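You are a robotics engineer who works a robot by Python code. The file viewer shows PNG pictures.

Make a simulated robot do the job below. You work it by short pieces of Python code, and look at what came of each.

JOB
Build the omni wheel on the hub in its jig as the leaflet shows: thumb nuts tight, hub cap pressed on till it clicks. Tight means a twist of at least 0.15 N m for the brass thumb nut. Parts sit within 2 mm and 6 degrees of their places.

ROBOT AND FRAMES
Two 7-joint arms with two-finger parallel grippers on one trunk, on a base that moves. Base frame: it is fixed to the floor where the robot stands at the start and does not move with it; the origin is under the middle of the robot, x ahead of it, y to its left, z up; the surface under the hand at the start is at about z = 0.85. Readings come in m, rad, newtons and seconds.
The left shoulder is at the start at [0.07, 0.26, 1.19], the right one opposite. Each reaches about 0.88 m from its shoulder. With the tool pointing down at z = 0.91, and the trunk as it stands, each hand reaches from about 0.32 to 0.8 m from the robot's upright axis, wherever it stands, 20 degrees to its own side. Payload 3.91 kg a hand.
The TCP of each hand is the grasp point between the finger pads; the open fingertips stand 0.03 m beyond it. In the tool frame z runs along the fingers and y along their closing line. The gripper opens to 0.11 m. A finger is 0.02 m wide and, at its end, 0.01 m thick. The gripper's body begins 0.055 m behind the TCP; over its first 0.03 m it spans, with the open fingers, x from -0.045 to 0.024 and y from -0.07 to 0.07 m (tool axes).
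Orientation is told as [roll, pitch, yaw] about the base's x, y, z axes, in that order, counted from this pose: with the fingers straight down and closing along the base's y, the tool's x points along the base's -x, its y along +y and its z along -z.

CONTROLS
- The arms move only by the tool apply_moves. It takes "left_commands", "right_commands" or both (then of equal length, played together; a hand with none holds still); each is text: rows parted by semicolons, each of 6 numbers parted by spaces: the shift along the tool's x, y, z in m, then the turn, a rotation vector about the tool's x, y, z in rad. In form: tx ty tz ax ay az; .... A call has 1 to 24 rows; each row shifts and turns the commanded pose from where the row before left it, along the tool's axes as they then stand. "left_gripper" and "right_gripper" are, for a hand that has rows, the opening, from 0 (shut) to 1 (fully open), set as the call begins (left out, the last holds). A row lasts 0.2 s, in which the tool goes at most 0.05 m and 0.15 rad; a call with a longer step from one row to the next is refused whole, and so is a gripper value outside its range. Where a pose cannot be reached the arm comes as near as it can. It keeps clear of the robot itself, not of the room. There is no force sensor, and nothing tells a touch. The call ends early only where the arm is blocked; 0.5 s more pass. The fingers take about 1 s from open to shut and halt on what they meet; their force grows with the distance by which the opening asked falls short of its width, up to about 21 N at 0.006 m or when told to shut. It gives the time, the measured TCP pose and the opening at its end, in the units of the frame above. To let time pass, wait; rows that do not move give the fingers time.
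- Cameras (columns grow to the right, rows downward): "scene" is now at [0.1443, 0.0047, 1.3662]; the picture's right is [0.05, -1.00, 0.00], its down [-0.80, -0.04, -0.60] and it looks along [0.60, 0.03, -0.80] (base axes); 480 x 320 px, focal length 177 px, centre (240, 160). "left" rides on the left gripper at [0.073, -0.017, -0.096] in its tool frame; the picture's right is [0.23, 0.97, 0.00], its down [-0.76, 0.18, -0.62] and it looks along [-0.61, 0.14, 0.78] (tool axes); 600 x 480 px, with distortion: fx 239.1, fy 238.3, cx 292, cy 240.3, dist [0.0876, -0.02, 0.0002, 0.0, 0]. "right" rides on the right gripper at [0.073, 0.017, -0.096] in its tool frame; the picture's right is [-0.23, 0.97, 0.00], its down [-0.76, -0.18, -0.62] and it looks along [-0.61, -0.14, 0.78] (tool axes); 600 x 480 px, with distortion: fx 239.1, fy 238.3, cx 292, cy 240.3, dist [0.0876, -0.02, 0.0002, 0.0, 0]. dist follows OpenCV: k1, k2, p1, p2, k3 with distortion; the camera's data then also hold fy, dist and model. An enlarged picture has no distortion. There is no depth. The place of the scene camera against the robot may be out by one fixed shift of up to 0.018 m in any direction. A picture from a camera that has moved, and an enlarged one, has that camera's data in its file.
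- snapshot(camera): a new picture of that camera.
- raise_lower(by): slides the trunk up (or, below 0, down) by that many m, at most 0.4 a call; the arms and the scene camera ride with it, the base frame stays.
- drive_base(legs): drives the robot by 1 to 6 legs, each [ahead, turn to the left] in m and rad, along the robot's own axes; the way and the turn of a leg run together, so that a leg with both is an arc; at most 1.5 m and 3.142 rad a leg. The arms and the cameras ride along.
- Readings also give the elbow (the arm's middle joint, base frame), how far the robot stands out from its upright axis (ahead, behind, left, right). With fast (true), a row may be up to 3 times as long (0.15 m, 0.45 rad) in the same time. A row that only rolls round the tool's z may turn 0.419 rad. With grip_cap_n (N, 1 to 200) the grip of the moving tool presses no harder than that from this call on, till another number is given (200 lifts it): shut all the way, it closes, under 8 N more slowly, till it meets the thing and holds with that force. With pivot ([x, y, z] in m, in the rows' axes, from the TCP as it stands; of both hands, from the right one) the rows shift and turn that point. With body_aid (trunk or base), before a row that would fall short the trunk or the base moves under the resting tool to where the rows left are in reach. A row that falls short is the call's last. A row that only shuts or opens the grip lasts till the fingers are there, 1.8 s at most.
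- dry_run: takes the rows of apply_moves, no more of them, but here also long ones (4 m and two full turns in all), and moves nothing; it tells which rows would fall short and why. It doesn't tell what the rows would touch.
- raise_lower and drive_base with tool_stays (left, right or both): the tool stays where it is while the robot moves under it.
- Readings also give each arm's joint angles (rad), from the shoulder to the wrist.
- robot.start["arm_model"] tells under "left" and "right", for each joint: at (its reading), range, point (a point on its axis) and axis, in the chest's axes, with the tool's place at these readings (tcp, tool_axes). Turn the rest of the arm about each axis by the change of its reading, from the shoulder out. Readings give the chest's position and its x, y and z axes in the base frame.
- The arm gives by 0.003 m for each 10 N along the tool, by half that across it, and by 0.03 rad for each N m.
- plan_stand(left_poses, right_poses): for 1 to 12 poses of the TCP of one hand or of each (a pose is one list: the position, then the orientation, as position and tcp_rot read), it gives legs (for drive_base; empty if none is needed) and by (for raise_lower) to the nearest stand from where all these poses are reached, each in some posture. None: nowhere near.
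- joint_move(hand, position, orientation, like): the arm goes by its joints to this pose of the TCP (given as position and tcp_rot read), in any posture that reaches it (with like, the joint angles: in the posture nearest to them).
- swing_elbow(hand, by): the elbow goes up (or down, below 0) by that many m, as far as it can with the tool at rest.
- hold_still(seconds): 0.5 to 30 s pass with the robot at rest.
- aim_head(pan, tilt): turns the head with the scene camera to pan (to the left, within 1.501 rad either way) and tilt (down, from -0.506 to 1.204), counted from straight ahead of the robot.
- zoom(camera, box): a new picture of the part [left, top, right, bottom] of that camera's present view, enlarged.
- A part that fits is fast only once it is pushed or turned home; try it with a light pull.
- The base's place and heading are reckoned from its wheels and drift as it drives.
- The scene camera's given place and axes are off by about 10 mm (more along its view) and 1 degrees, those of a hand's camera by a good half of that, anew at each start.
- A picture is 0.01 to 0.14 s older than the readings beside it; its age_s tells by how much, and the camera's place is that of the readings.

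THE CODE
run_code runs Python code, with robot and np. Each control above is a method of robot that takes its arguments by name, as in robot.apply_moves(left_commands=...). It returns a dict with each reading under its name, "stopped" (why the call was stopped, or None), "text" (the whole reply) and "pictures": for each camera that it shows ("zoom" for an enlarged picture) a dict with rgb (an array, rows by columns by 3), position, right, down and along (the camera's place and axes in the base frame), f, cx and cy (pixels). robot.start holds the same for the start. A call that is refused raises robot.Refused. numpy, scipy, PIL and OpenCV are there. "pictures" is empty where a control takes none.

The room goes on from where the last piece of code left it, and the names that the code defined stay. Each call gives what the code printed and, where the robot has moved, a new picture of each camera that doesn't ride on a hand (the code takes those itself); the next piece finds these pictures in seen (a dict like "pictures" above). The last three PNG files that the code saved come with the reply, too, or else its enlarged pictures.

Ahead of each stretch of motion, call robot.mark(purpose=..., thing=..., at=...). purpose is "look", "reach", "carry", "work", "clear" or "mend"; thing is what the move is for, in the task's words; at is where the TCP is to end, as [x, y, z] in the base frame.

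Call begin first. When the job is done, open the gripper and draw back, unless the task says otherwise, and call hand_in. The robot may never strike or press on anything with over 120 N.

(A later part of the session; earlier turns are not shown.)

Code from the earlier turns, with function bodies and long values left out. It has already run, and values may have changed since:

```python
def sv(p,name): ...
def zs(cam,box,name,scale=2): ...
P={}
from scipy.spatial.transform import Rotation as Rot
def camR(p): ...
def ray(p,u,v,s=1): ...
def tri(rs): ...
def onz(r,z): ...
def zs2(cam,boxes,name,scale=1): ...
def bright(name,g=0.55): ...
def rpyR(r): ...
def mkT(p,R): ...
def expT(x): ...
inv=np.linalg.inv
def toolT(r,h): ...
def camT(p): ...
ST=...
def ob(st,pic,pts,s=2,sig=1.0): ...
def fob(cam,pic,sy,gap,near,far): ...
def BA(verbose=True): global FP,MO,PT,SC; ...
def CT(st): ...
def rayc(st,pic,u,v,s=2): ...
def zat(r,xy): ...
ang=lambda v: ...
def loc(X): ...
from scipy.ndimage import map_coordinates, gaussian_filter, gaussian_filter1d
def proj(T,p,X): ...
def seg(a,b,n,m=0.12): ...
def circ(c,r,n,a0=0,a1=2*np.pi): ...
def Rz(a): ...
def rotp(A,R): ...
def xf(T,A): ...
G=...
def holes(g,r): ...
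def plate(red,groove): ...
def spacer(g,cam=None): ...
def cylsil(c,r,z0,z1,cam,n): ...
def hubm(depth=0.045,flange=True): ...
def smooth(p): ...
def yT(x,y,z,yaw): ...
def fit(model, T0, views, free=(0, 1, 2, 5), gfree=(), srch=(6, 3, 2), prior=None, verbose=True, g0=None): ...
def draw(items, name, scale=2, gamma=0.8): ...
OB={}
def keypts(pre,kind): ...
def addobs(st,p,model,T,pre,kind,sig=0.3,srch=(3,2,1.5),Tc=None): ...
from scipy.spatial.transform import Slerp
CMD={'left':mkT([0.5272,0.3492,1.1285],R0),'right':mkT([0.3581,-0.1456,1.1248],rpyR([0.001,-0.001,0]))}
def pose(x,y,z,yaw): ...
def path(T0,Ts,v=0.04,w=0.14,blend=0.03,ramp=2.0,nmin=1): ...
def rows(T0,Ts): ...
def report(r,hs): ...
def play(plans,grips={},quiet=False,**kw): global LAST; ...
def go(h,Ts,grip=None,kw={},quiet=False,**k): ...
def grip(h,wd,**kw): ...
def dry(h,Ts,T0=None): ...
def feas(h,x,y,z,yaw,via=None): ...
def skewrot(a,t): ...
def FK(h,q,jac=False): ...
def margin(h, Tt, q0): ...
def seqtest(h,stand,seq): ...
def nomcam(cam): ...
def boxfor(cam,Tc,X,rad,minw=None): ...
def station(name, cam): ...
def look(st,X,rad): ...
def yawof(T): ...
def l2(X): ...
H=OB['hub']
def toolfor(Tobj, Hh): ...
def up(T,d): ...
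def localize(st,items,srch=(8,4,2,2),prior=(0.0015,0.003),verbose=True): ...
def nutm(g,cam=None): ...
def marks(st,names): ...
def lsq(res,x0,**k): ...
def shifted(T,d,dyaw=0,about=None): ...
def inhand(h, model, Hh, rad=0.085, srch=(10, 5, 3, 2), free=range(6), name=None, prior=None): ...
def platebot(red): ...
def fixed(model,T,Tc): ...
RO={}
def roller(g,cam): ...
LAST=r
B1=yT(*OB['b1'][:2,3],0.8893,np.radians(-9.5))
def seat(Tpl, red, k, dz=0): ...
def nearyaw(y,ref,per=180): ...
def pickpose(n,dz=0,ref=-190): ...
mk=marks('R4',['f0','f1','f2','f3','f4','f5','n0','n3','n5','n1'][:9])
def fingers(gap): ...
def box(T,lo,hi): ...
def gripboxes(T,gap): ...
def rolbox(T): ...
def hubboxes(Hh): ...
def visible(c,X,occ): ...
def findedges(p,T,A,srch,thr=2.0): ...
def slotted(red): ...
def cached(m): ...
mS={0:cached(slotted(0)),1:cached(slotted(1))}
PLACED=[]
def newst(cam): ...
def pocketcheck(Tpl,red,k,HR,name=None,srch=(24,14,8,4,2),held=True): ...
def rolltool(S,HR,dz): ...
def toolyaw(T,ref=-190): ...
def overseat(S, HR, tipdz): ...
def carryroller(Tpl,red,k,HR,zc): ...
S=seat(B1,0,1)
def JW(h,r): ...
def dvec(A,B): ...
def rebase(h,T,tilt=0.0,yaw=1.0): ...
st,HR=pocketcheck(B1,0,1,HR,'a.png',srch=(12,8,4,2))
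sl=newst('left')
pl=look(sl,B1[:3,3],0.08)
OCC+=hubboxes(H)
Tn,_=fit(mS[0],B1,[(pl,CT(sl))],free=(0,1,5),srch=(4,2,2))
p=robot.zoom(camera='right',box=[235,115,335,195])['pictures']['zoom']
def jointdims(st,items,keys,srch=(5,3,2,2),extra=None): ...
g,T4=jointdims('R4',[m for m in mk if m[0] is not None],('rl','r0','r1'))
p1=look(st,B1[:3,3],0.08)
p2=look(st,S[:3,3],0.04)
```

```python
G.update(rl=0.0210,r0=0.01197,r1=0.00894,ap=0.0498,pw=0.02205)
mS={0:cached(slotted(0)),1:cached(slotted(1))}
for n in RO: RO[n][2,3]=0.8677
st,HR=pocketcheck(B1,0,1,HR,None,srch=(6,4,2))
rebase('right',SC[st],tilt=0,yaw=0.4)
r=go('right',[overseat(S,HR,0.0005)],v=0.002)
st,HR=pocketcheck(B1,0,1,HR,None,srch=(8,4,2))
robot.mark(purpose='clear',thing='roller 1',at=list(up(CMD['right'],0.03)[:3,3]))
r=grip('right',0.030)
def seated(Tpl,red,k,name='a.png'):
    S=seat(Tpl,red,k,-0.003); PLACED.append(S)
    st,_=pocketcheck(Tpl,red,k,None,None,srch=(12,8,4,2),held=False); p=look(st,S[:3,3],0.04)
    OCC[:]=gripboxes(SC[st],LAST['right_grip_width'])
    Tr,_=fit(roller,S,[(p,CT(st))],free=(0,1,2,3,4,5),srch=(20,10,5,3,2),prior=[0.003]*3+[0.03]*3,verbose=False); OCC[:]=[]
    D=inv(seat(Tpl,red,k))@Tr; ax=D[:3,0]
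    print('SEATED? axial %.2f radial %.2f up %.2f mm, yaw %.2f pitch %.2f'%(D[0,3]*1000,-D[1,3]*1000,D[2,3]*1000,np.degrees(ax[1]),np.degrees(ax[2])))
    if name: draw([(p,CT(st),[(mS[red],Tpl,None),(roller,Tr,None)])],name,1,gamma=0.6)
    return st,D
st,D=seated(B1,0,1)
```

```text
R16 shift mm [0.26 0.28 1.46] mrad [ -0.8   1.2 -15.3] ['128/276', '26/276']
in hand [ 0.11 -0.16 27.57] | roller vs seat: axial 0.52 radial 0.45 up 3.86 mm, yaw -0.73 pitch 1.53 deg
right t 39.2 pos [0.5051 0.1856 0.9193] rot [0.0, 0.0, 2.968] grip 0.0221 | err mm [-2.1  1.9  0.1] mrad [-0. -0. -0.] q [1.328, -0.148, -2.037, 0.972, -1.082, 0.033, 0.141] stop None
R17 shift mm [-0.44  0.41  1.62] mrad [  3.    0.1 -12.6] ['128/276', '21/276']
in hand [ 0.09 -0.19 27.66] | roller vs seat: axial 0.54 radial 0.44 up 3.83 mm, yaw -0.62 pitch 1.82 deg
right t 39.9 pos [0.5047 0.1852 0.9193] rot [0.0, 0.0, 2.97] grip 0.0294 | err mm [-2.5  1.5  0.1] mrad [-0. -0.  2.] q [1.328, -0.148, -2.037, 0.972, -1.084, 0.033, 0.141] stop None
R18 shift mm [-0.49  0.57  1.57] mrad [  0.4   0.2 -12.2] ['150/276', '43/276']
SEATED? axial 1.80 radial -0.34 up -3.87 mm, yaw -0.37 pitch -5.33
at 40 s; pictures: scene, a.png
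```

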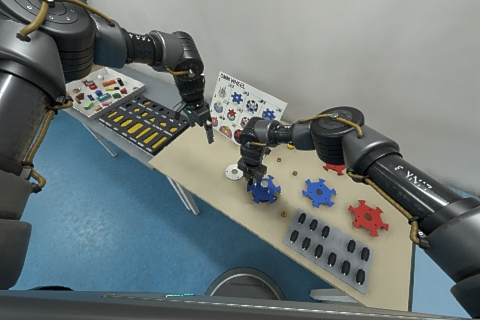

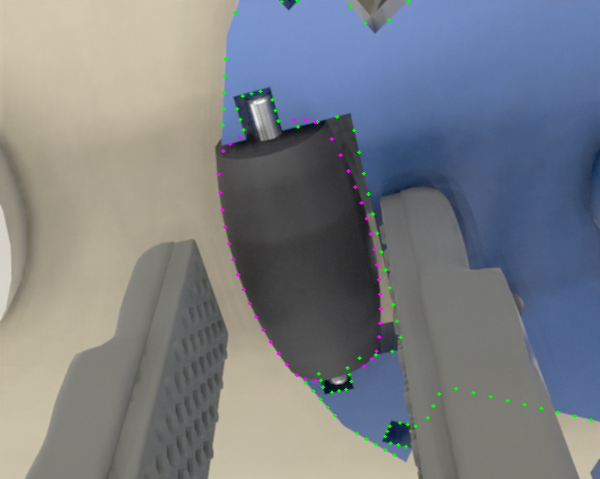

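```python
TIP=0.0319
def ease(Ts,T0,steps=(0.003,0.002,0.001)):
    # the path ends with a short slow stretch straight down
    end=Ts[-1]; tot=sum(steps); pl=path(T0,list(Ts[:-1])+[up(end,tot)],blend=0.025); s=tot
    for d in steps: s-=d; pl.append(up(end,s))
    return pl
def retune(Tpl,st):
    # the plate has a little play on the studs: take its heading from the hand's reading
    d=Rot.from_matrix(toolT(ST[st]['r'],'right')[:3,:3]@SC[st][:3,:3].T).as_rotvec()[2]
    Tn=shifted(Tpl,[0,0,0],np.degrees(d)); SC[st]=shifted(SC[st],[0,0,0],np.degrees(d),Tpl[:3,3]); return Tn
B1=retune(B1,st); print('plate yaw',yawof(B1))
CMD['right'][:2,3]=SC[st][:2,3]
def between(a,b,t,z,tr=None):
    m=mkT(a[:3,3]+t*(b[:3,3]-a[:3,3]),Slerp([0,1],Rot.from_matrix([a[:3,:3],b[:3,:3]]))(t if tr is None else tr).as_matrix()); m[2,3]=z; return m
def pickpose(n,dz=0,ref=-190): 
    T=RO[n]; return pose(T[0,3],T[1,3],T[2,3]+0.0275+dz,nearyaw(yawof(T),ref))
HR0=mkT([0,0,0.0275],np.eye(3)); PRI=[0.002,0.0003,0.002,0.01,0.02,0.02]
def reachroller(n,zc,label):
    Tt=pickpose(n); robot.mark(purpose='reach',thing=label,at=list(Tt[:3,3]))
    a=CMD['right'].copy(); a[2,3]=zc; b=up(Tt,0.05)
    r=play({'right':ease([a,between(a,b,0.6,zc),b,Tt],CMD['right'])},{'right':0.038})
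    OCC[:]=gripboxes(np.eye(4),0.038)
    T,p=inhand('right',roller,HR0,rad=0.04,srch=(30,18,10,5,3,2),free=(0,1,2,5),prior=[0.003]*3+[0.02]*3); OCC[:]=[]
    return T,p
def closeroller(T,n):
    D=T.copy(); Tt=RO[n]@mkT([0,0,0],np.eye(3))
    true=CMD['right'].copy(); true[:3,3]=RO[n][:3,3]-true[:3,:3]@T[:3,3]
    print('true-cmd',((true[:3,3]-CMD['right'][:3,3])*1000).round(1))
    r=grip('right',0,quiet=True); T=T.copy(); T[1,3]=0
    OCC[:]=gripboxes(np.eye(4),0.0235)
    T,p=inhand('right',roller,T,rad=0.036,srch=(10,5,3,2),free=(0,1,2,4,5),prior=PRI); OCC[:]=[]; print('grip',r['right_grip_width'])
    return T,p
T,p=reachroller('f4',0.975,'roller 2 for the blue plate')
draw([(p,MO['right'],[(roller,T,None)])],'a.png',1,0.6)
```

```text
plate yaw -8.694399195184022
right t 44.0 pos [ 0.4079 -0.2487  0.892 ] rot [0.0, -0.002, 2.97] grip 0.0385 | err mm [ 0.5 -1.2 -3.2] mrad [0. 2. 2.] q [1.189, 1.018, -2.142, 2.07, -0.808, -0.569, -0.164] stop None
in hand mm [ 3.13  0.12 19.14] change deg [0.   0.   2.75]
at 44 s; pictures: scene, a.png
```

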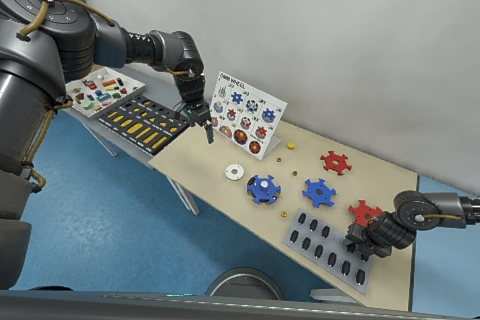

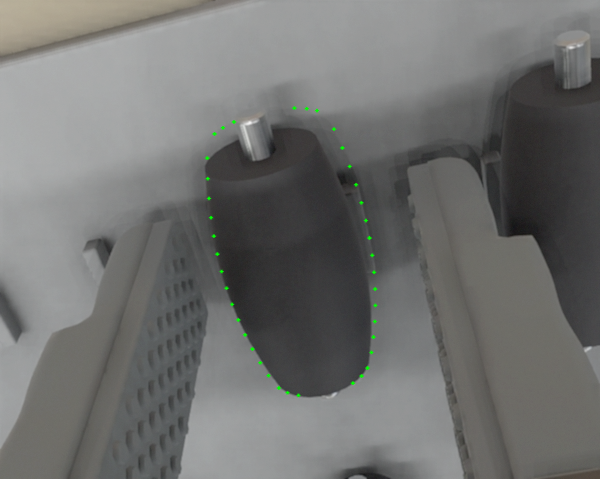

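```python
def grads(p,s):
    k='g%g'%s
    if k not in p:
        im=np.sqrt(p['rgb'].astype(np.float32))*16; p[k]=(gaussian_filter(im,(s,s,0),order=(0,1,0)),gaussian_filter(im,(s,s,0),order=(1,0,0)))
    return p[k]
def coarse(items,Tc,rng=(0.004,0.004,0.004),step=0.0005,s=2.0,move='obj'):
    # best common shift (base axes) of the items' outlines, by the edge strength across them
    gs=[np.arange(-r_,r_+1e-9,step) if r_>0 else np.zeros(1) for r_ in rng]; D=np.stack(np.meshgrid(*gs,indexing='ij'),-1).reshape(-1,3); sc=np.zeros(len(D))
    for p,m,T in items:
        if p is None: continue
        A=xf(T,m(G,(inv(T)@Tc)[:3,3])); A=A[visible(Tc[:3,3],A[:,:3],OCC)]
        if not len(A): continue
        u=proj(Tc,p,A[:,:3]); Hh,W=p['rgb'].shape[:2]; k=(u[:,0]>0)&(u[:,0]<W)&(u[:,1]>0)&(u[:,1]<Hh); A=A[k];u=u[k]
        if not len(A): continue
        t=proj(Tc,p,A[:,:3]+1e-4*A[:,3:])-u; t/=np.linalg.norm(t,axis=1)[:,None]
        U=proj(Tc,p,(A[None,:,:3]+D[:,None]).reshape(-1,3)).reshape(len(D),-1,2); ix=np.clip(U[...,0].astype(int),0,W-1); iy=np.clip(U[...,1].astype(int),0,Hh-1)
        gx,gy=grads(p,s); g=np.linalg.norm(-gx[iy,ix]*t[None,:,1:2]+gy[iy,ix]*t[None,:,0:1],axis=2)
        sc+=np.minimum(g,12).sum(1)
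    return D[sc.argmax()]
def inhand(h,model,Hh,rad=0.085,srch=(5,3,2),free=range(6),name=None,prior=None,rng=(0.003,0.003,0.003)):
    Tc=MO[h]; p=robot.zoom(camera=h,box=boxfor(h,Tc,Hh[:3,3],rad))['pictures']['zoom']
    T=shifted(Hh,coarse([(p,model,Hh)],Tc,rng))
    T,_=fit(model,T,[(p,Tc)],free=free,srch=srch,verbose=False,prior=prior)
    print('in hand mm',(T[:3,3]*1000).round(2),'change deg',np.degrees(Rot.from_matrix(T[:3,:3]@Hh[:3,:3].T).as_rotvec()).round(2))
    if name: draw([(p,Tc,[(model,T,None)])],name,1,0.6)
    return T,p
def rollerbetween(gap,T0=None,name=None,held=False):
    OCC[:]=gripboxes(np.eye(4),gap)
    T,p=inhand('right',roller,HR0 if T0 is None else T0,rad=0.038,free=(0,1,2,4,5) if held else (0,1,2,5),prior=PRI if held else [0.003]*3+[0.02]*3,rng=(0.003,0.0005,0.003) if held else (0.004,0.004,0.005),name=name); OCC[:]=[]
    return T
T=rollerbetween(0.038,name='a.png')
```

```text
in hand mm [-2.08 -1.69 25.52] change deg [ 0.    0.   -0.04]
at 44 s; pictures: a.png
```

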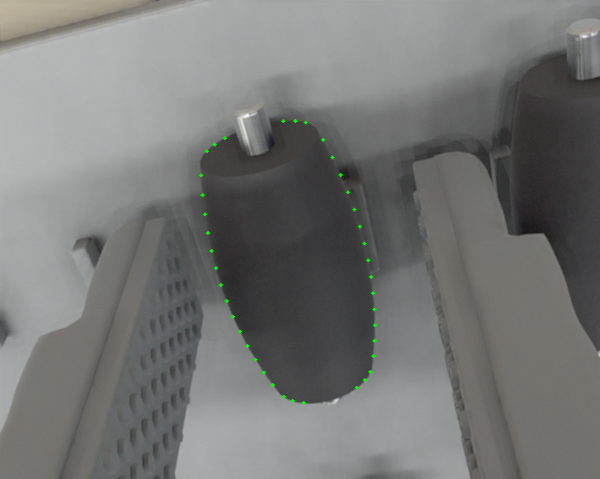

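```python
BI={'tray':[], 'hub':[]}
def bias(k): 
    b=BI[k][-4:]; return np.mean(b,0) if b else np.zeros(3)
def nudge(h,d,dyaw=0,v=0.002,quiet=True,grip=None): return go(h,[shifted(CMD[h],d,dyaw)],v=v,quiet=quiet,grip=grip)
def takeroller(n,T):
    e=CMD['right'][:3,:3]@(T[:3,3]-HR0[:3,3])   # where the hand ought to go
    b=RO[n][:3,3]-CMD['right'][:3,:3]@T[:3,3]-CMD['right'][:3,3]; BI['tray'].append(b); print('tray bias',(b*1000).round(1))
    d=np.abs(T[:3,3]-HR0[:3,3])
    if d[0]>0.003 or d[1]>0.0022 or d[2]>0.0014:
        nudge('right',e,v=0.004); T=rollerbetween(0.038)
    r=grip('right',0,quiet=True); T=T.copy(); T[1,3]=0
    T=rollerbetween(0.0235,T,held=True); print('grip',r['right_grip_width']); assert 0.020<r['right_grip_width']<0.0245
    return T
def reachroller(n,zc,label,lift=False):
    Tt=pickpose(n); robot.mark(purpose='reach',thing=label,at=list(Tt[:3,3])); Tt=shifted(Tt,-bias('tray'))
    a=CMD['right'].copy(); a[2,3]=zc; b=up(Tt,0.05); pl=ease([a,between(a,b,0.6,zc),b,Tt],CMD['right'])
    if lift: play({'right':pl[:2]},quiet=True); pl=pl[2:]
    r=play({'right':pl},{'right':0.038})
    return rollerbetween(0.038)
def overseat(S,HR,z):
    # upright tool that holds the roller over its seat, the TCP z above the plate's top
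    y=nearyaw(yawof(S)+np.degrees(np.arctan2(HR[1,0],HR[0,0])),-190); T=pose(0,0,0,y)
    T[:3,3]=S[:3,3]-T[:3,:3]@HR[:3,3]; T[2,3]=S[2,3]+z; return T
def carryroller(Tpl,red,k,HR,zc):
    S=seat(Tpl,red,k); Tt=overseat(S,HR,HR[2,3]+0.0125)
    robot.mark(purpose='carry',thing='roller into its slots in the %s plate'%('red' if red else 'blue'),at=list(overseat(S,HR,TIP)[:3,3]))
    Tt=shifted(Tt,-bias('hub')); a=CMD['right'].copy(); a[2,3]=0.945; b=Tt.copy(); b[2,3]=zc
    return play({'right':ease([a,between(a,b,0.4,zc,0.5),b,Tt],CMD['right'])})
def pocketcheck(Tpl,red,k,HR,name=None,held=True,guess=None):
    st=newst('right'); S=seat(Tpl,red,k)
    T0=shifted(CMD['right'],bias('hub') if guess is None else guess); T0[:3,:3]=toolT(LAST,'right')[:3,:3]; ST[st]['T']=T0; SC[st]=T0.copy(); gap=LAST['right_grip_width']+0.0014*held
    def occ(): OCC[:]=gripboxes(SC[st],gap)+(rolbox(SC[st]@HR) if held else [])+hubboxes(H)+sum([rolbox(t) for t in PLACED],[])
    p1=look(st,Tpl[:3,3],0.08); p2=look(st,S[:3,3],0.045); items=[(p1,mS[red],Tpl),(p2,mS[red],Tpl)]
    occ(); d=coarse(items[:1],CT(st),(0.005,0.005,0.004),0.0005 if guess is None else 0.001,2.5); SC[st]=shifted(SC[st],-d); occ()
    localize(st,items,srch=(8,5,3,2),prior=(0.004,0.004)); OCC[:]=[]; off=None
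    if held:
        OCC[:]=gripboxes(np.eye(4),gap)+[box(inv(SC[st])@S,[s_*0.022+min(0,s_*0.01),-0.02,-0.01],[s_*0.022+max(0,s_*0.01),0.007,0]) for s_ in(1,-1)]
        Tr,_=fit(roller,HR,[(p2,MO['right'])],free=(0,1,2,4,5),srch=(5,3,2),prior=[0.0007,0.0003,0.0007,0.01,0.02,0.02],verbose=False); OCC[:]=[]
        D=inv(S)@SC[st]@Tr; ax=D[:3,0]*np.sign(D[0,0]); off=np.array([D[0,3],-D[1,3],D[2,3]])*1000
        print('in hand',(Tr[:3,3]*1000).round(2),'| roller vs seat: axial %.2f radial %.2f up %.2f mm, yaw %.2f pitch %.2f deg; tcp above plate %.1f'%(*off,np.degrees(ax[1]),np.degrees(ax[2]),(SC[st][2,3]-S[2,3])*1000))
    else: Tr=HR
    if name: draw([(p2,CT(st),[(mS[red],Tpl,None)]+([(roller,SC[st]@Tr,None)] if held else []))],name,1,gamma=0.6)
    return st,Tr,off
HR=takeroller('f4',T)
BI['hub'].append(np.array([0,0,-0.0005]))
r=carryroller(B1,0,0,HR,0.985)
st,HR,off=pocketcheck(B1,0,0,HR,'a.png'); print('hub bias',(SC[st][:3,3]-CMD['right'][:3,3])*1000)
```

```text
tray bias [ 1.8 -2.  -2. ]
in hand mm [ 0.37 -0.65 28.28] change deg [ 0.    0.   -0.09]
in hand mm [ 0.1  -0.08 28.37] change deg [ 0.   -0.53  0.15]
grip 0.0224
right t 49.6 pos [0.5546 0.1429 0.928 ] rot [0.003, 0.004, 1.953] grip 0.0224 | err mm [-1.2 -1.6 -2.7] mrad [-5.  1.  9.] q [1.33, -0.033, -1.953, 0.949, -1.134, 0.014, 1.002] stop None
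R19 shift mm [ 0.21 -2.27 -2.06] mrad [-0.8  3.8  1.3] ['145/276', '27/276']
in hand [-0.18 -0.18 29.  ] | roller vs seat: axial -2.01 radial -0.73 up 9.81 mm, yaw 0.88 pitch 1.41 deg; tcp above plate 38.8
hub bias [ 0.2126 -2.2675 -2.5563]
at 50 s; pictures: scene, a.png
```

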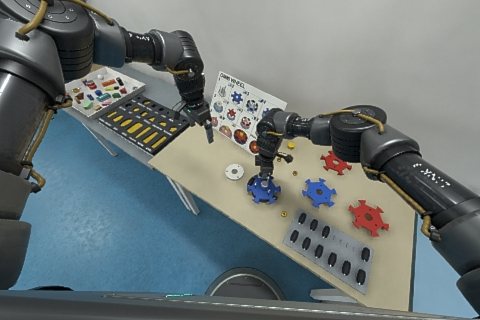

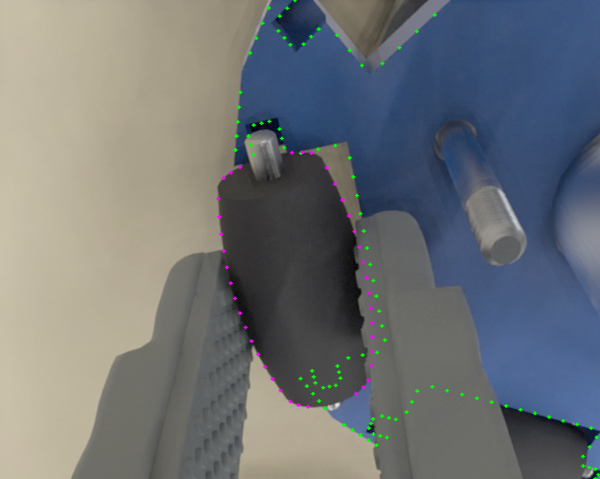

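```python
def err_to(S,HR,st,z):
    Tr=SC[st]@HR; d=S[:3,3]-Tr[:3,3]; d[2]=S[2,3]+z-SC[st][2,3]
    ax=(inv(S)@Tr)[:3,0]; return d,-np.degrees(ax[1]*np.sign(ax[0]))
def cur(st): return SC[st][:3,3]-CMD['right'][:3,3]
def lineup(Tpl,red,k,HR,st,off):
    S=seat(Tpl,red,k)
    for it in range(3):
        if abs(off[0])<0.7 and abs(off[1])<1.5: break
        b=cur(st); d,dy=err_to(S,HR,st,HR[2,3]+0.0102); d[2]=min(d[2],0.0005)
        nudge('right',d*[0.9,0.9,1],0.5*dy if abs(dy)>0.5 else 0,v=0.0015)
        st,HR,off=pocketcheck(Tpl,red,k,HR,guess=b)
    assert abs(off[0])<0.9
    b=cur(st); d,dy=err_to(S,HR,st,TIP)
    a=shifted(CMD['right'],[d[0]*0.8,d[1]*0.8,-0.001]); e=shifted(CMD['right'],[d[0]*0.8,d[1]*0.8,d[2]])
    play({'right':[a]+path(a,[e],v=0.003)},quiet=True)
    return pocketcheck(Tpl,red,k,HR,'a.png',guess=b)
BI['hub'][:]=[cur(st)]
st,HR,off=lineup(B1,0,0,HR,st,off)
```

```text
R20 shift mm [-0.52  0.23 -0.02] mrad [-0.7  3.9  2. ] ['145/276', '27/276']
in hand [-0.21 -0.19 29.06] | roller vs seat: axial 0.23 radial -0.47 up 10.12 mm, yaw 0.45 pitch 1.63 deg; tcp above plate 39.2
R21 shift mm [ 0.69 -0.02  0.18] mrad [-0.5  3.6  2.2] ['140/276', '27/276']
in hand [-0.29 -0.23 29.25] | roller vs seat: axial -0.14 radial 0.58 up 2.82 mm, yaw 0.51 pitch 1.90 deg; tcp above plate 32.1
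at 52 s; pictures: scene, a.png
```

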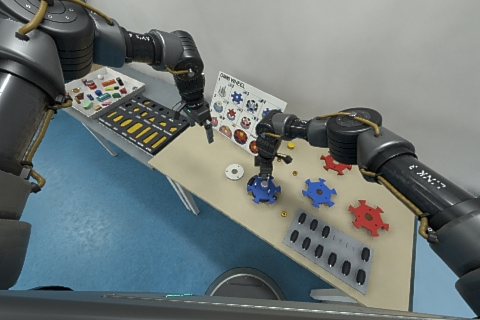

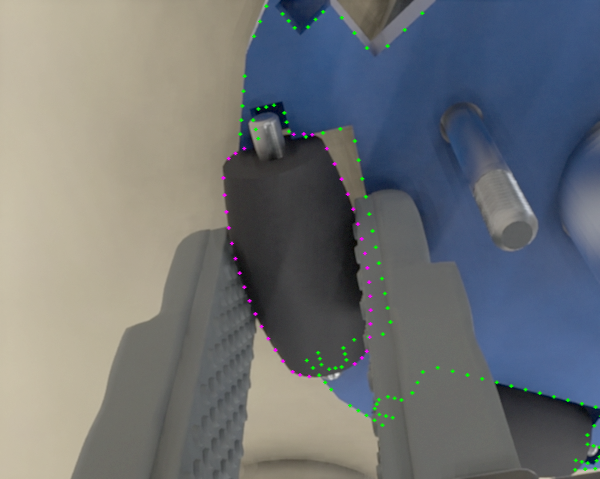

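```python
def rollerup(g,cam):
    A=roller(g,cam); return A
def release(Tpl,red,k,st,label,gap=0.029,name='a.png'):
    b=cur(st); robot.mark(purpose='clear',thing=label,at=list(up(CMD['right'],0.05)[:3,3]))
    grip('right',gap,quiet=True)
    S=seat(Tpl,red,k,-0.003); PLACED.append(S)
    st,_,_=pocketcheck(Tpl,red,k,None,None,held=False,guess=b); p=look(st,S[:3,3],0.036); S0=seat(Tpl,red,k)
    OCC[:]=gripboxes(SC[st],gap)+[box(S0,[0.022,-0.0068,-0.0097],[0.04,0.02,0]),box(S0,[-0.04,-0.0068,-0.0097],[-0.022,0.02,0]),box(S0,[-0.04,0.0135,-0.0097],[0.04,0.04,0])]
    T0=shifted(S,coarse([(p,roller,S)],CT(st),(0.0015,0.0015,0.005),0.0005,1.5))
    Tr,_=fit(roller,T0,[(p,CT(st))],free=(0,1,2,3,4,5),srch=(4,3,2),prior=[0.001]*3+[0.02]*3,verbose=False); OCC[:]=[]
    D=inv(S0)@Tr; ax=D[:3,0]
    print('SEATED? axial %.2f radial %.2f up %.2f mm, yaw %.2f pitch %.2f'%(D[0,3]*1000,-D[1,3]*1000,D[2,3]*1000,np.degrees(ax[1]),np.degrees(ax[2])))
    if name: draw([(p,CT(st),[(roller,Tr,None)])],name,1,gamma=0.6)
    return st,D
st,D=release(B1,0,0,st,'roller 2')
```

```text
R22 shift mm [ 0.19 -0.04 -0.35] mrad [0.2 3.5 2.1] ['156/276', '46/276']
SEATED? axial -0.38 radial -0.36 up -3.56 mm, yaw 0.16 pitch 1.10
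at 52 s; pictures: scene, a.png
```

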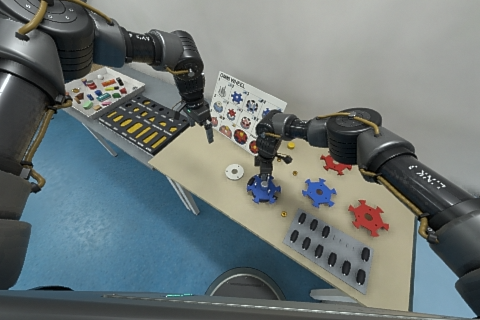

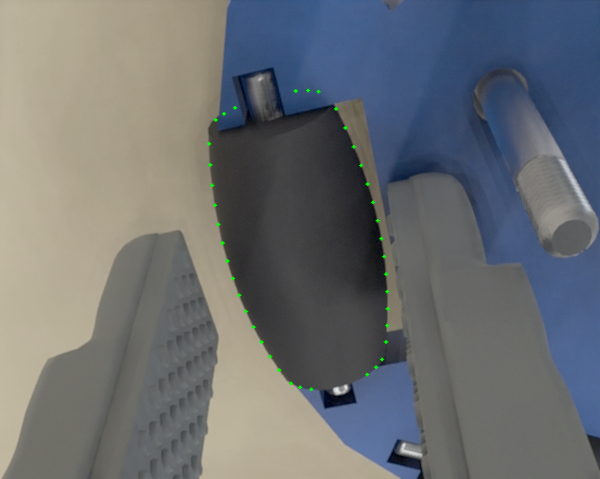

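```python
HR0=mkT([0,0,0.0268],np.eye(3))
def pickpose(n,dz=0,ref=-190): 
    T=RO[n]; return pose(T[0,3],T[1,3],T[2,3]+HR0[2,3]+dz,nearyaw(yawof(T),ref))
def cycle(n,Tpl,red,k,label,zc,lift=False):
    T=reachroller(n,zc-0.01,label,lift); HR=takeroller(n,T)
    carryroller(Tpl,red,k,HR,zc)
    st,HR,off=pocketcheck(Tpl,red,k,HR); BI['hub'].append(cur(st)); print('hub bias',(cur(st)*1000).round(1))
    return lineup(Tpl,red,k,HR,st,off)
def good(off): return abs(off[0])<0.9 and abs(off[1])<1.0 and off[2]<6.5
st,HR,off=cycle('f5',B1,0,2,'roller 3 for the blue plate',0.985)
if good(off): st,D=release(B1,0,2,st,'roller 3',name='b.png')
```

```text
right t 56.7 pos [ 0.3982 -0.2953  0.8949] rot [0.002, -0.003, 2.974] grip 0.0382 | err mm [ 0.5 -3.4 -1.6] mrad [-1.  3.  6.] q [1.147, 1.159, -2.128, 2.073, -0.745, -0.557, -0.332] stop None
in hand mm [-0.88 -0.99 26.81] change deg [0.   0.   0.29]
tray bias [ 2.5 -3.2 -2. ]
in hand mm [-0.37 -0.09 27.16] change deg [ 0.   -0.43 -0.32]
grip 0.0221
right t 61.7 pos [0.4461 0.163  0.9268] rot [0.0, -0.003, -2.245] grip 0.0221 | err mm [-1.5 -0.5 -4.7] mrad [-2.  2.  2.] q [1.349, -0.072, -2.012, 1.325, -1.11, -0.113, -0.695] stop None
R23 shift mm [-3.04 -3.41 -0.98] mrad [-1.  -3.1 66.8] ['137/276', '27/276']
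in hand [-0.59 -0.19 27.6 ] | roller vs seat: axial 4.84 radial 0.21 up 11.08 mm, yaw 4.14 pitch 1.06 deg; tcp above plate 38.7
hub bias [-2.8 -5.7 -3.5]
R24 shift mm [-0.77  1.16  0.61] mrad [-0.3 -3.1 65.4] ['125/276', '19/276']
in hand [-0.62 -0.19 27.7 ] | roller vs seat: axial 0.16 radial 1.37 up 10.71 mm, yaw 2.35 pitch 1.52 deg; tcp above plate 38.4
R25 shift mm [ 1.25 -0.29  0.23] mrad [-0.8 -2.8 77.2] ['114/276', '19/276']
in hand [-0.69 -0.22 27.85] | roller vs seat: axial -0.44 radial -0.87 up 4.29 mm, yaw 3.07 pitch 1.80 deg; tcp above plate 32.1
R26 shift mm [0.64 1.12 0.03] mrad [ 7.3 -6.2 23.6] ['51/276', '13/276']
SEATED? axial -2.20 radial -0.13 up -3.74 mm, yaw -2.99 pitch 0.68
at 65 s; pictures: scene, a.png, b.png
```

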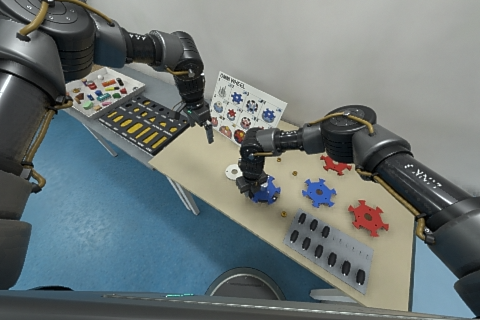

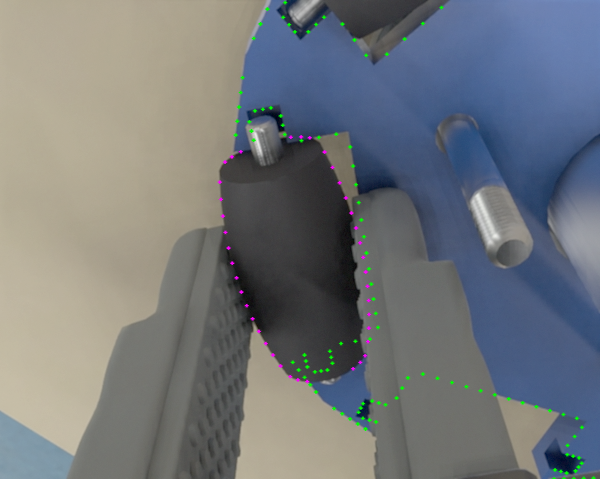

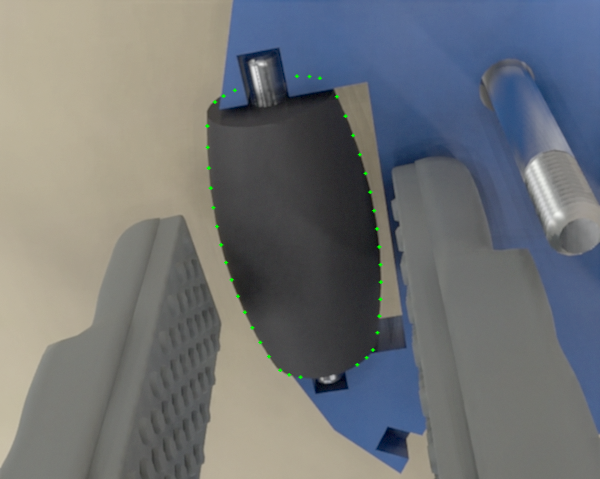

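```python
def restation(old):
    n=newst(ST[old]['cam']); SC[n]=SC[old].copy(); ST[n]['T']=SC[old].copy(); return n
def yawscan(model,T,views,rng=12,step=0.25,s=1.5):
    best=[]
    for a in np.arange(-rng,rng+1e-6,step):
        Ta=shifted(T,[0,0,0],a); sc=0
        for p,Tc in views:
            A=xf(Ta,model(G,(inv(Ta)@Tc)[:3,3])); A=A[visible(Tc[:3,3],A[:,:3],OCC)]; u=proj(Tc,p,A[:,:3]); t=proj(Tc,p,A[:,:3]+1e-4*A[:,3:])-u; t/=np.linalg.norm(t,axis=1)[:,None]
            Hh,W=p['rgb'].shape[:2]; ix=np.clip(u[:,0].astype(int),0,W-1); iy=np.clip(u[:,1].astype(int),0,Hh-1); gx,gy=grads(p,s)
            sc+=np.minimum(np.linalg.norm(-gx[iy,ix]*t[:,1:2]+gy[iy,ix]*t[:,0:1],axis=1),12).sum()
        best.append((sc,a))
    return shifted(T,[0,0,0],max(best)[1])
ss=restation('S4'); OCC[:]=[]
localize(ss,marks(ss,['sp','b2','r2','r1']),srch=(6,3,2))
ps=look(ss,B1[:3,3],0.09)
Tn=yawscan(mS[0],B1,[(ps,CT(ss))]); Tn,_=fit(mS[0],Tn,[(ps,CT(ss))],free=(0,1,5),srch=(3,2,2))
draw([(ps,CT(ss),[(mS[0],Tn,None)])],'a.png')
sv(robot.snapshot(camera='right')['pictures']['right'],'b.png')
pl=look('L6',B1[:3,3],0.09); draw([(pl,CT('L6'),[(mS[0],Tn,None)])],'c.png',1)
```

```text
S27 shift mm [ 2.9  -0.09  0.8 ] mrad [ 0.1  4.1 -0.2] ['101/144', '268/276', '265/276', '141/240']
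 fit pos [0.4961 0.1224 0.8893] rpy deg [  0.     0.   -13.21] n 246 inl 167 med 0.46 {}
at 65 s; pictures: a.png, b.png, c.png
```

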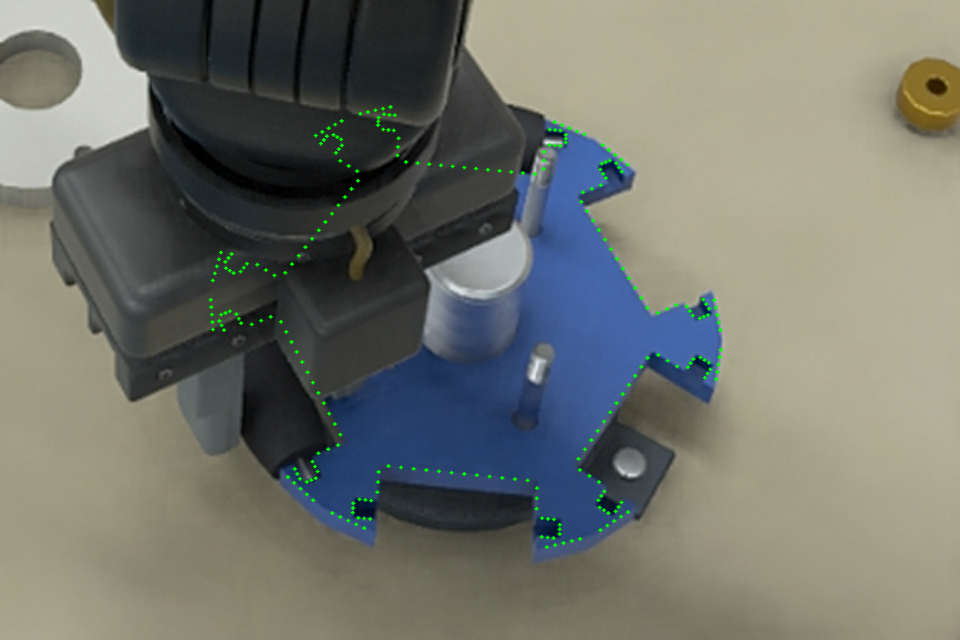

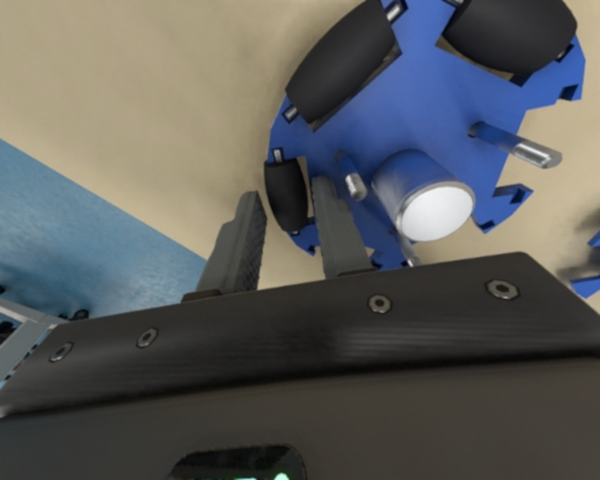

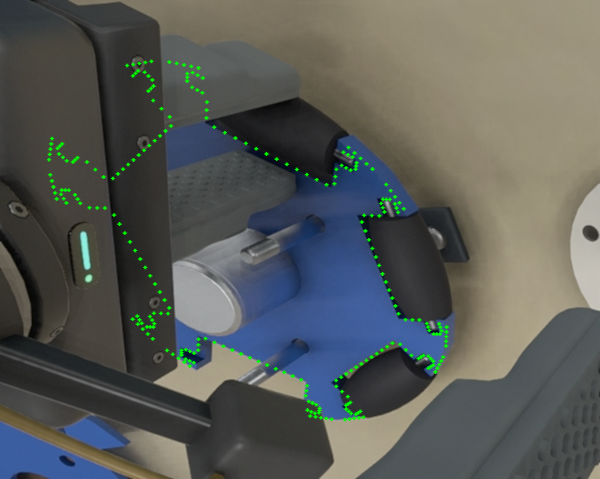

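```python
W={'yaw':yawof(Tn)}   # heading of the hub and of the plates on it
HC=np.array([0.4965,0.1217])
PL=[(0,1),(0,0),(0,2)]
ZT={0:0.8893,1:0.9149}
def plateT(red): return yT(*HC,ZT[red],np.radians(W['yaw']))
def sync():
    global H
    H=yT(*HC,0.9316,np.radians(W['yaw'])); OB['hub']=H; PLACED[:]=[seat(plateT(r_),r_,k_,-0.003) for r_,k_ in PL]
sync()
def heading(red,model=None,z=None,name=None):
    ss=restation('S4'); OCC[:]=[]
    localize(ss,marks(ss,LM),srch=(6,3,2),verbose=False)
    T=plateT(red); model=model or mS[red]
    if z: T[2,3]=z
    ps=look(ss,T[:3,3],0.085); V=[(ps,CT(ss))]
    OCC[:]=[box(H@yT(0,0,0,a),[-0.0155,-0.009,-0.06],[0.0155,0.009,-0.004]) for a in(0,1.047,2.094)]
    T=yawscan(model,T,V); T,_=fit(model,T,V,free=(0,1,5),srch=(3,2,2)); OCC[:]=[]
    W['yaw']=yawof(T); sync()
    if name: draw([(ps,CT(ss),[(model,T,None)])],name)
    return T
LM=['sp','b2','r2','r1']
def reachroller(n,zc,label,lift=False):
    Tt=pickpose(n); robot.mark(purpose='reach',thing=label,at=list(Tt[:3,3])); Tt=shifted(Tt,-bias('tray'))
    a=CMD['right'].copy(); a[2,3]=zc+0.02; b=up(Tt,0.05); pl=ease([a,between(a,b,0.6,zc),b,Tt],CMD['right'])
    if lift: play({'right':pl[:2]},quiet=True); pl=pl[2:]
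    r=play({'right':pl},{'right':0.038})
    return rollerbetween(0.038)
def pocketcheck(red,k,HR,name=None,held=True,guess=None):
    st=newst('right'); Tpl=plateT(red); S=seat(Tpl,red,k)
    T0=shifted(CMD['right'],bias('hub') if guess is None else guess); T0[:3,:3]=toolT(LAST,'right')[:3,:3]; ST[st]['T']=T0; SC[st]=T0.copy(); gap=LAST['right_grip_width']+0.0014*held
    def occ(): OCC[:]=gripboxes(SC[st],gap)+(rolbox(SC[st]@HR) if held else [])+hubboxes(H)+sum([rolbox(t) for t in PLACED],[])
    p1=look(st,Tpl[:3,3],0.08); p2=look(st,S[:3,3],0.045)
    occ(); d=coarse([(p1,mS[red],Tpl)],CT(st),(0.004,0.004,0.003),0.001,3); SC[st]=shifted(SC[st],-d); occ()
    localize(st,[(p1,mS[red],Tpl),(p2,mS[red],Tpl)],srch=(12,8,5,3,2),prior=(0.004,0.006)); OCC[:]=[]; off=None
    dy=np.degrees(Rot.from_matrix(T0[:3,:3]@SC[st][:3,:3].T).as_rotvec()[2]); W['yaw']+=dy; SC[st]=shifted(SC[st],[0,0,0],dy,Tpl[:3,3]); sync(); Tpl=plateT(red); S=seat(Tpl,red,k)
    if held:
        OCC[:]=gripboxes(np.eye(4),gap)+[box(inv(SC[st])@S,[s_*0.022+min(0,s_*0.01),-0.02,-0.01],[s_*0.022+max(0,s_*0.01),0.007,0]) for s_ in(1,-1)]
        Tr,_=fit(roller,HR,[(p2,MO['right'])],free=(0,1,2,4,5),srch=(5,3,2),prior=[0.0007,0.0003,0.0007,0.01,0.02,0.02],verbose=False); OCC[:]=[]
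        D=inv(S)@SC[st]@Tr; ax=D[:3,0]*np.sign(D[0,0]); off=np.r_[np.array([D[0,3],-D[1,3],D[2,3]])*1000,np.degrees(ax[1])]
        print('  in hand',(Tr[:3,3]*1000).round(2),'| vs seat: axial %.2f radial %.2f up %.2f mm, yaw %.2f pitch %.2f deg; tcp above plate %.1f; hub %.2f'%(*off,np.degrees(ax[2]),(SC[st][2,3]-S[2,3])*1000,W['yaw']))
    else: Tr=HR
    if name: draw([(p2,CT(st),[(mS[red],Tpl,None)]+([(roller,SC[st]@Tr,None)] if held else []))],name,1,gamma=0.6)
    return st,Tr,off
def lineup(red,k,HR,st,off):
    for it in range(3):
        if abs(off[0])<0.7 and abs(off[1])<1.5 and abs(off[3])<1.3: break
        b=cur(st); d,dy=err_to(seat(plateT(red),red,k),HR,st,HR[2,3]+0.0105); d[2]=min(d[2],0.0007)
        nudge('right',d*[0.9,0.9,1],(dy-0.4*np.sign(dy)) if abs(dy)>0.6 else 0,v=0.0015)
        st,HR,off=pocketcheck(red,k,HR,guess=b)
    assert abs(off[0])<0.9
    b=cur(st); d,dy=err_to(seat(plateT(red),red,k),HR,st,TIP)
    a=shifted(CMD['right'],[d[0]*0.7,d[1]*0.7,-0.001]); e=shifted(CMD['right'],[d[0]*0.7,d[1]*0.7,d[2]])
    play({'right':[a]+path(a,[e],v=0.003)},quiet=True)
    return pocketcheck(red,k,HR,'a.png',guess=b)
def release(red,k,st,label,gap=0.029,name='b.png'):
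    b=cur(st); robot.mark(purpose='clear',thing=label,at=list(up(CMD['right'],0.07)[:3,3]))
    grip('right',gap,quiet=True); PL.append((red,k)); sync()
    st,_,_=pocketcheck(red,k,None,None,held=False,guess=b); S0=seat(plateT(red),red,k); S=up(S0,-0.003); p=look(st,S[:3,3],0.036)
    OCC[:]=gripboxes(SC[st],gap)+[box(S0,[0.022,-0.0068,-0.0097],[0.04,0.02,0]),box(S0,[-0.04,-0.0068,-0.0097],[-0.022,0.02,0]),box(S0,[-0.04,0.0135,-0.0097],[0.04,0.04,0])]
    T0=shifted(S,coarse([(p,roller,S)],CT(st),(0.0015,0.0015,0.005),0.0005,1.5))
    Tr,_=fit(roller,T0,[(p,CT(st))],free=(0,1,2,3,4,5),srch=(4,3,2),prior=[0.001]*3+[0.02]*3,verbose=False); OCC[:]=[]
    D=inv(S0)@Tr; ax=D[:3,0]
    print('SEATED? axial %.2f radial %.2f up %.2f mm, yaw %.2f pitch %.2f; hub %.2f'%(D[0,3]*1000,-D[1,3]*1000,D[2,3]*1000,np.degrees(ax[1]),np.degrees(ax[2]),W['yaw']))
    if name: draw([(p,CT(st),[(roller,Tr,None)])],name,1,gamma=0.6)
    return st,D
def cycle(n,red,k,label,zc,lift=False):
    T=reachroller(n,zc-0.005,label,lift); HR=takeroller(n,T); heading(red)
    carryroller(plateT(red),red,k,HR,zc)
    st,HR,off=pocketcheck(red,k,HR); BI['hub'].append(cur(st)); print('hub bias',(cur(st)*1000).round(1))
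    return lineup(red,k,HR,st,off)
def good(off): return abs(off[0])<0.9 and abs(off[1])+0.43*abs(off[3])<1.4 and off[2]<6.5
BI['hub'][-1]=np.array([0.0003,-0.002,-0.003])
st,HR,off=cycle('n3',0,5,'roller 4 for the blue plate',0.99)
if good(off): st,D=release(0,5,st,'roller 4')
```

```text
right t 69.3 pos [ 0.3364 -0.1839  0.8924] rot [0.004, 0.001, 2.979] grip 0.0384 | err mm [ 1.9  1.  -4.1] mrad [-4. -0.  8.] q [1.093, 0.782, -2.124, 2.22, -0.984, -0.791, 0.241] stop None
in hand mm [ 0.13  1.61 25.74] change deg [0.   0.   0.57]
tray bias [ 2.3 -1.  -3. ]
in hand mm [-0.02 -0.11 25.94] change deg [ 0.   -0.77 -1.01]
grip 0.022
 fit pos [0.496  0.122  0.8893] rpy deg [  0.     0.   -13.22] n 276 inl 236 med 0.33 {}
right t 75.2 pos [0.5406 0.0798 0.9266] rot [0.001, -0.001, -2.33] grip 0.022 | err mm [-1.9 -0.6 -3.9] mrad [-1. -0.  3.] q [1.384, 0.152, -2.039, 1.302, -1.047, -0.052, -0.846] stop None
R29 shift mm [ 0.34  0.25 -0.9 ] mrad [-1.4 -2.3 -2.2] ['111/276', '34/276']
  in hand [-0.05 -0.16 26.09] | vs seat: axial 0.37 radial 0.12 up 11.45 mm, yaw 0.24 pitch -1.33 deg; tcp above plate 37.5; hub -13.09
hub bias [ 0.7 -1.8 -3.7]
R30 shift mm [-0.68  0.91 -0.1 ] mrad [-2.1 -2.   0. ] ['112/276', '37/276']
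  in hand [-0.19 -0.17 26.36] | vs seat: axial 0.15 radial -1.09 up 5.43 mm, yaw 0.20 pitch -1.75 deg; tcp above plate 31.8; hub -13.09
R31 shift mm [0.46 0.13 0.58] mrad [-0.7 -2.6  0.1] ['131/276', '62/276']
SEATED? axial 0.23 radial 0.26 up -3.08 mm, yaw 0.03 pitch -0.59; hub -13.10
at 77 s; pictures: scene, a.png, b.png
```

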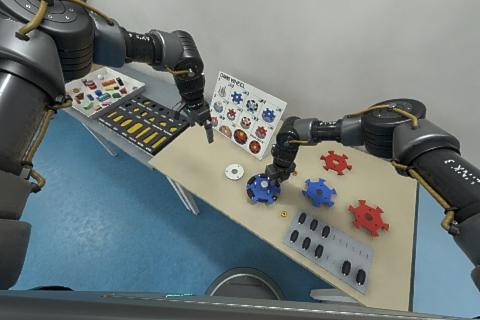

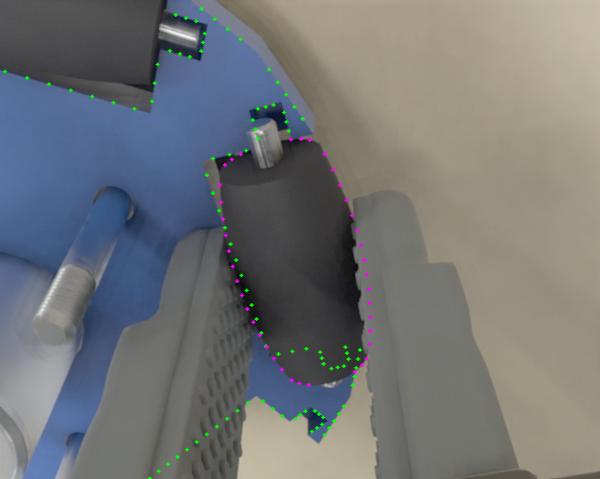

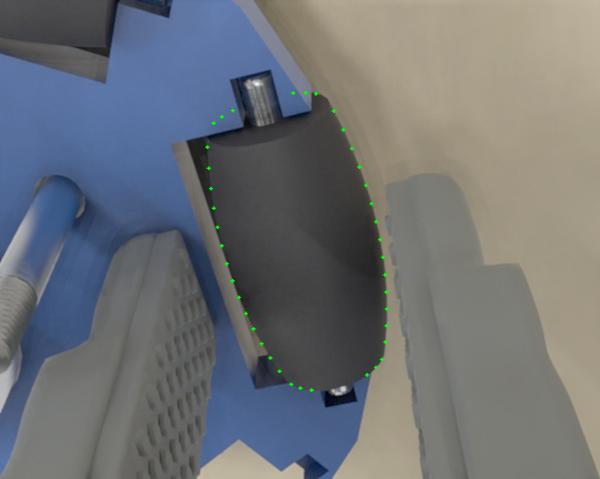

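```python
def checked(h,pl):
    idx=sorted(set(np.linspace(0,len(pl)-1,min(len(pl),22)).round().astype(int))); t=dry(h,[pl[i] for i in idx])
    if not t.startswith('every'): raise RuntimeError(t)
    return pl
_ease=ease
def ease(Ts,T0,steps=(0.003,0.002,0.001),h='right'): return checked(h,_ease(Ts,T0,steps))
st,HR,off=cycle('n4',0,3,'roller 5 for the blue plate',0.99)
if good(off): st,D=release(0,3,st,'roller 5')
```

```text
right t 81.1 pos [ 0.3273 -0.2338  0.8934] rot [0.002, -0.001, 2.974] grip 0.0382 | err mm [ 0.9 -2.1 -3.4] mrad [-2.  1.  5.] q [1.019, 0.974, -2.098, 2.239, -0.86, -0.817, -0.01] stop None
in hand mm [ 0.44 -1.84 26.35] change deg [0.   0.   0.26]
tray bias [ 1.4 -3.8 -2.8]
in hand mm [ 0.26 -0.11 26.71] change deg [-0.   -0.83 -0.5 ]
grip 0.0224
 fit pos [0.4961 0.122  0.8893] rpy deg [  0.     0.   -13.19] n 276 inl 225 med 0.31 {}
right t 86.6 pos [0.4339 0.1052 0.9282] rot [-0.002, -0.001, 1.869] grip 0.0224 | err mm [-1.4 -0.4 -3.4] mrad [ 2. -2.  9.] q [1.323, 0.087, -1.965, 1.571, -1.155, -0.248, 1.536] stop None
R33 shift mm [-0.82 -1.73 -0.14] mrad [-2.4  1.9  0.9] ['136/276', '44/276']
  in hand [ 0.1  -0.19 26.93] | vs seat: axial 1.28 radial 1.21 up 12.15 mm, yaw 0.70 pitch -1.09 deg; tcp above plate 39.1; hub -13.24
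hub bias [-0.4 -3.7 -3.2]
R34 shift mm [-0.3   0.48  0.98] mrad [-2.  -1.  -1.9] ['130/276', '43/276']
  in hand [ 0.04 -0.19 27.08] | vs seat: axial -0.47 radial 0.27 up 11.34 mm, yaw 0.17 pitch -1.32 deg; tcp above plate 38.4; hub -13.14
R35 shift mm [ 0.45 -0.15 -0.55] mrad [-1.7  0.9  0.3] ['128/276', '48/276']
  in hand [-0.01 -0.2  27.15] | vs seat: axial 0.06 radial -0.33 up 4.19 mm, yaw 0.23 pitch -1.52 deg; tcp above plate 31.3; hub -13.16
R36 shift mm [-1.12 -0.37  0.11] mrad [-0.6  1.7  0.3] ['143/276', '64/276']
SEATED? axial 0.06 radial -0.58 up -3.50 mm, yaw 0.00 pitch -0.38; hub -13.17
at 89 s; pictures: scene, a.png, b.png
```

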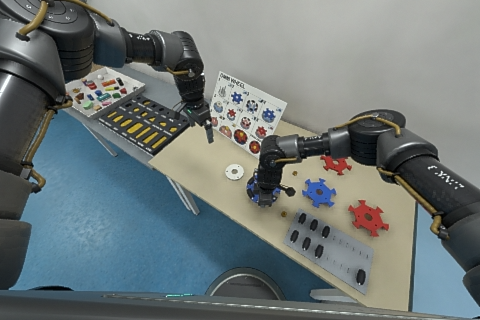

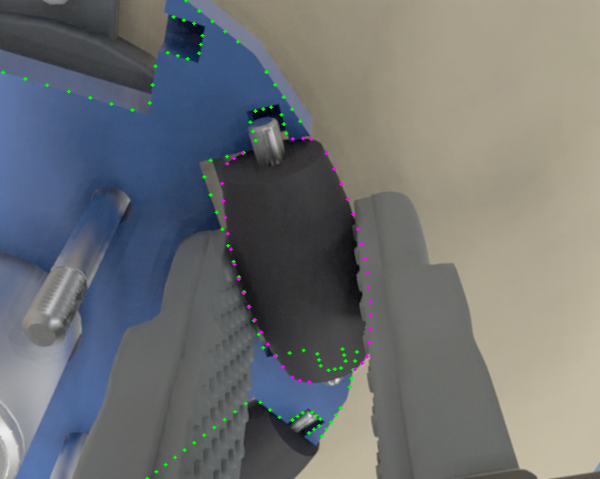

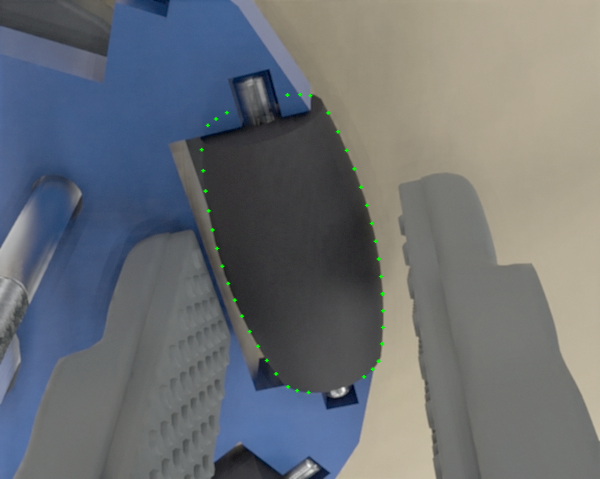

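```python
TIP=0.0325
st,HR,off=cycle('n5',0,4,'roller 6 for the blue plate',0.99)
if good(off): st,D=release(0,4,st,'roller 6')
```

```text
right t 93.6 pos [ 0.3179 -0.2792  0.8938] rot [0.003, -0.002, 2.974] grip 0.0381 | err mm [-0.7 -1.7 -3.1] mrad [-3.  2.  6.] q [0.991, 1.134, -2.133, 2.244, -0.7, -0.805, -0.25] stop None
in hand mm [ 0.65  0.12 26.79] change deg [0.   0.   0.24]
tray bias [ 1.3 -2.3 -2.5]
in hand mm [ 1.27 -0.15 28.32] change deg [ 0.   -1.13 -0.49]
grip 0.0222
 fit pos [0.4963 0.1222 0.8893] rpy deg [  0.     0.   -13.12] n 276 inl 220 med 0.33 {}
right t 99.4 pos [0.4798 0.0616 0.9294] rot [0.001, 0.001, 2.912] grip 0.0222 | err mm [-0.9 -1.  -3.8] mrad [-1. -1.  4.] q [1.356, 0.213, -1.997, 1.573, -1.101, -0.211, 0.368] stop None
R38 shift mm [ 1.28 -1.17 -0.36] mrad [-1.  -2.7 -0.2] ['109/276', '33/276']
  in hand [ 1.28 -0.19 28.28] | vs seat: axial 1.64 radial 0.84 up 12.18 mm, yaw 0.19 pitch -0.88 deg; tcp above plate 40.5; hub -13.11
hub bias [ 1.5 -3.6 -3.5]
R39 shift mm [-1.01  0.28  0.11] mrad [-0.5 -1.3 -0.3] ['104/276', '32/276']
  in hand [ 1.12 -0.21 28.62] | vs seat: axial -1.09 radial 0.02 up 10.28 mm, yaw 0.23 pitch -1.57 deg; tcp above plate 38.9; hub -13.10
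R40 shift mm [-0.92  0.18 -0.21] mrad [-0.4 -1.4 -0.1] ['107/276', '34/276']
  in hand [ 1.07 -0.23 28.77] | vs seat: axial -1.10 radial 0.02 up 10.14 mm, yaw 0.30 pitch -2.06 deg; tcp above plate 38.9; hub -13.09
R41 shift mm [ 0.74 -0.26  0.41] mrad [-0.8 -3.   0.3] ['109/276', '35/276']
  in hand [ 1.09 -0.21 28.7 ] | vs seat: axial 0.68 radial 0.10 up 10.98 mm, yaw 0.33 pitch -1.93 deg; tcp above plate 39.7; hub -13.11
R42 shift mm [ 0.47  1.22 -0.01] mrad [-1.2 -3.1 -0.6] ['101/276', '36/276']
  in hand [ 1.07 -0.25 28.82] | vs seat: axial 0.37 radial -1.29 up 3.67 mm, yaw 0.27 pitch -2.51 deg; tcp above plate 32.5; hub -13.07
at 103 s; pictures: scene, a.png
```

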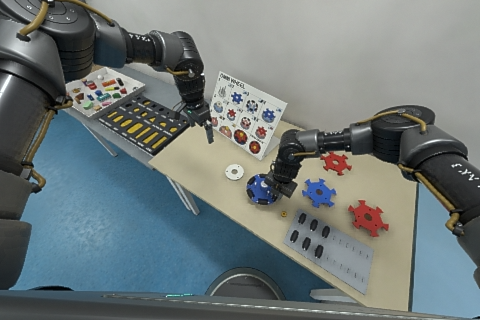

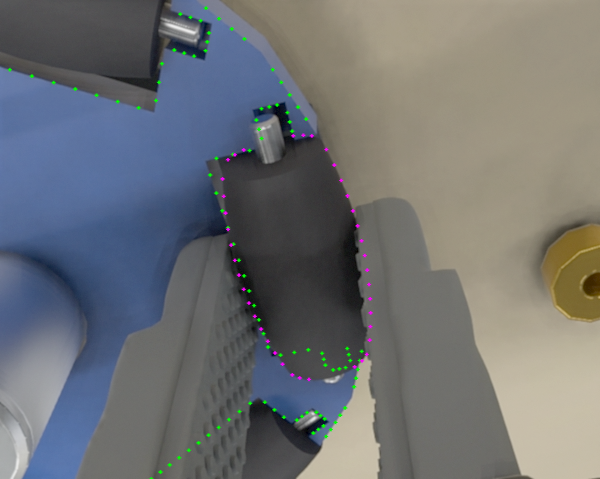

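```python
st,D=release(0,4,st,'roller 6')
sv(robot.snapshot(camera='right')['pictures']['right'],'a.png')
```

```text
R43 shift mm [-1.02 -0.21 -0.22] mrad [-1.4 -4.9  0.4] ['122/276', '58/276']
SEATED? axial 0.01 radial 0.31 up -2.96 mm, yaw 0.20 pitch -0.72; hub -13.10
at 103 s; pictures: scene, b.png, a.png
```

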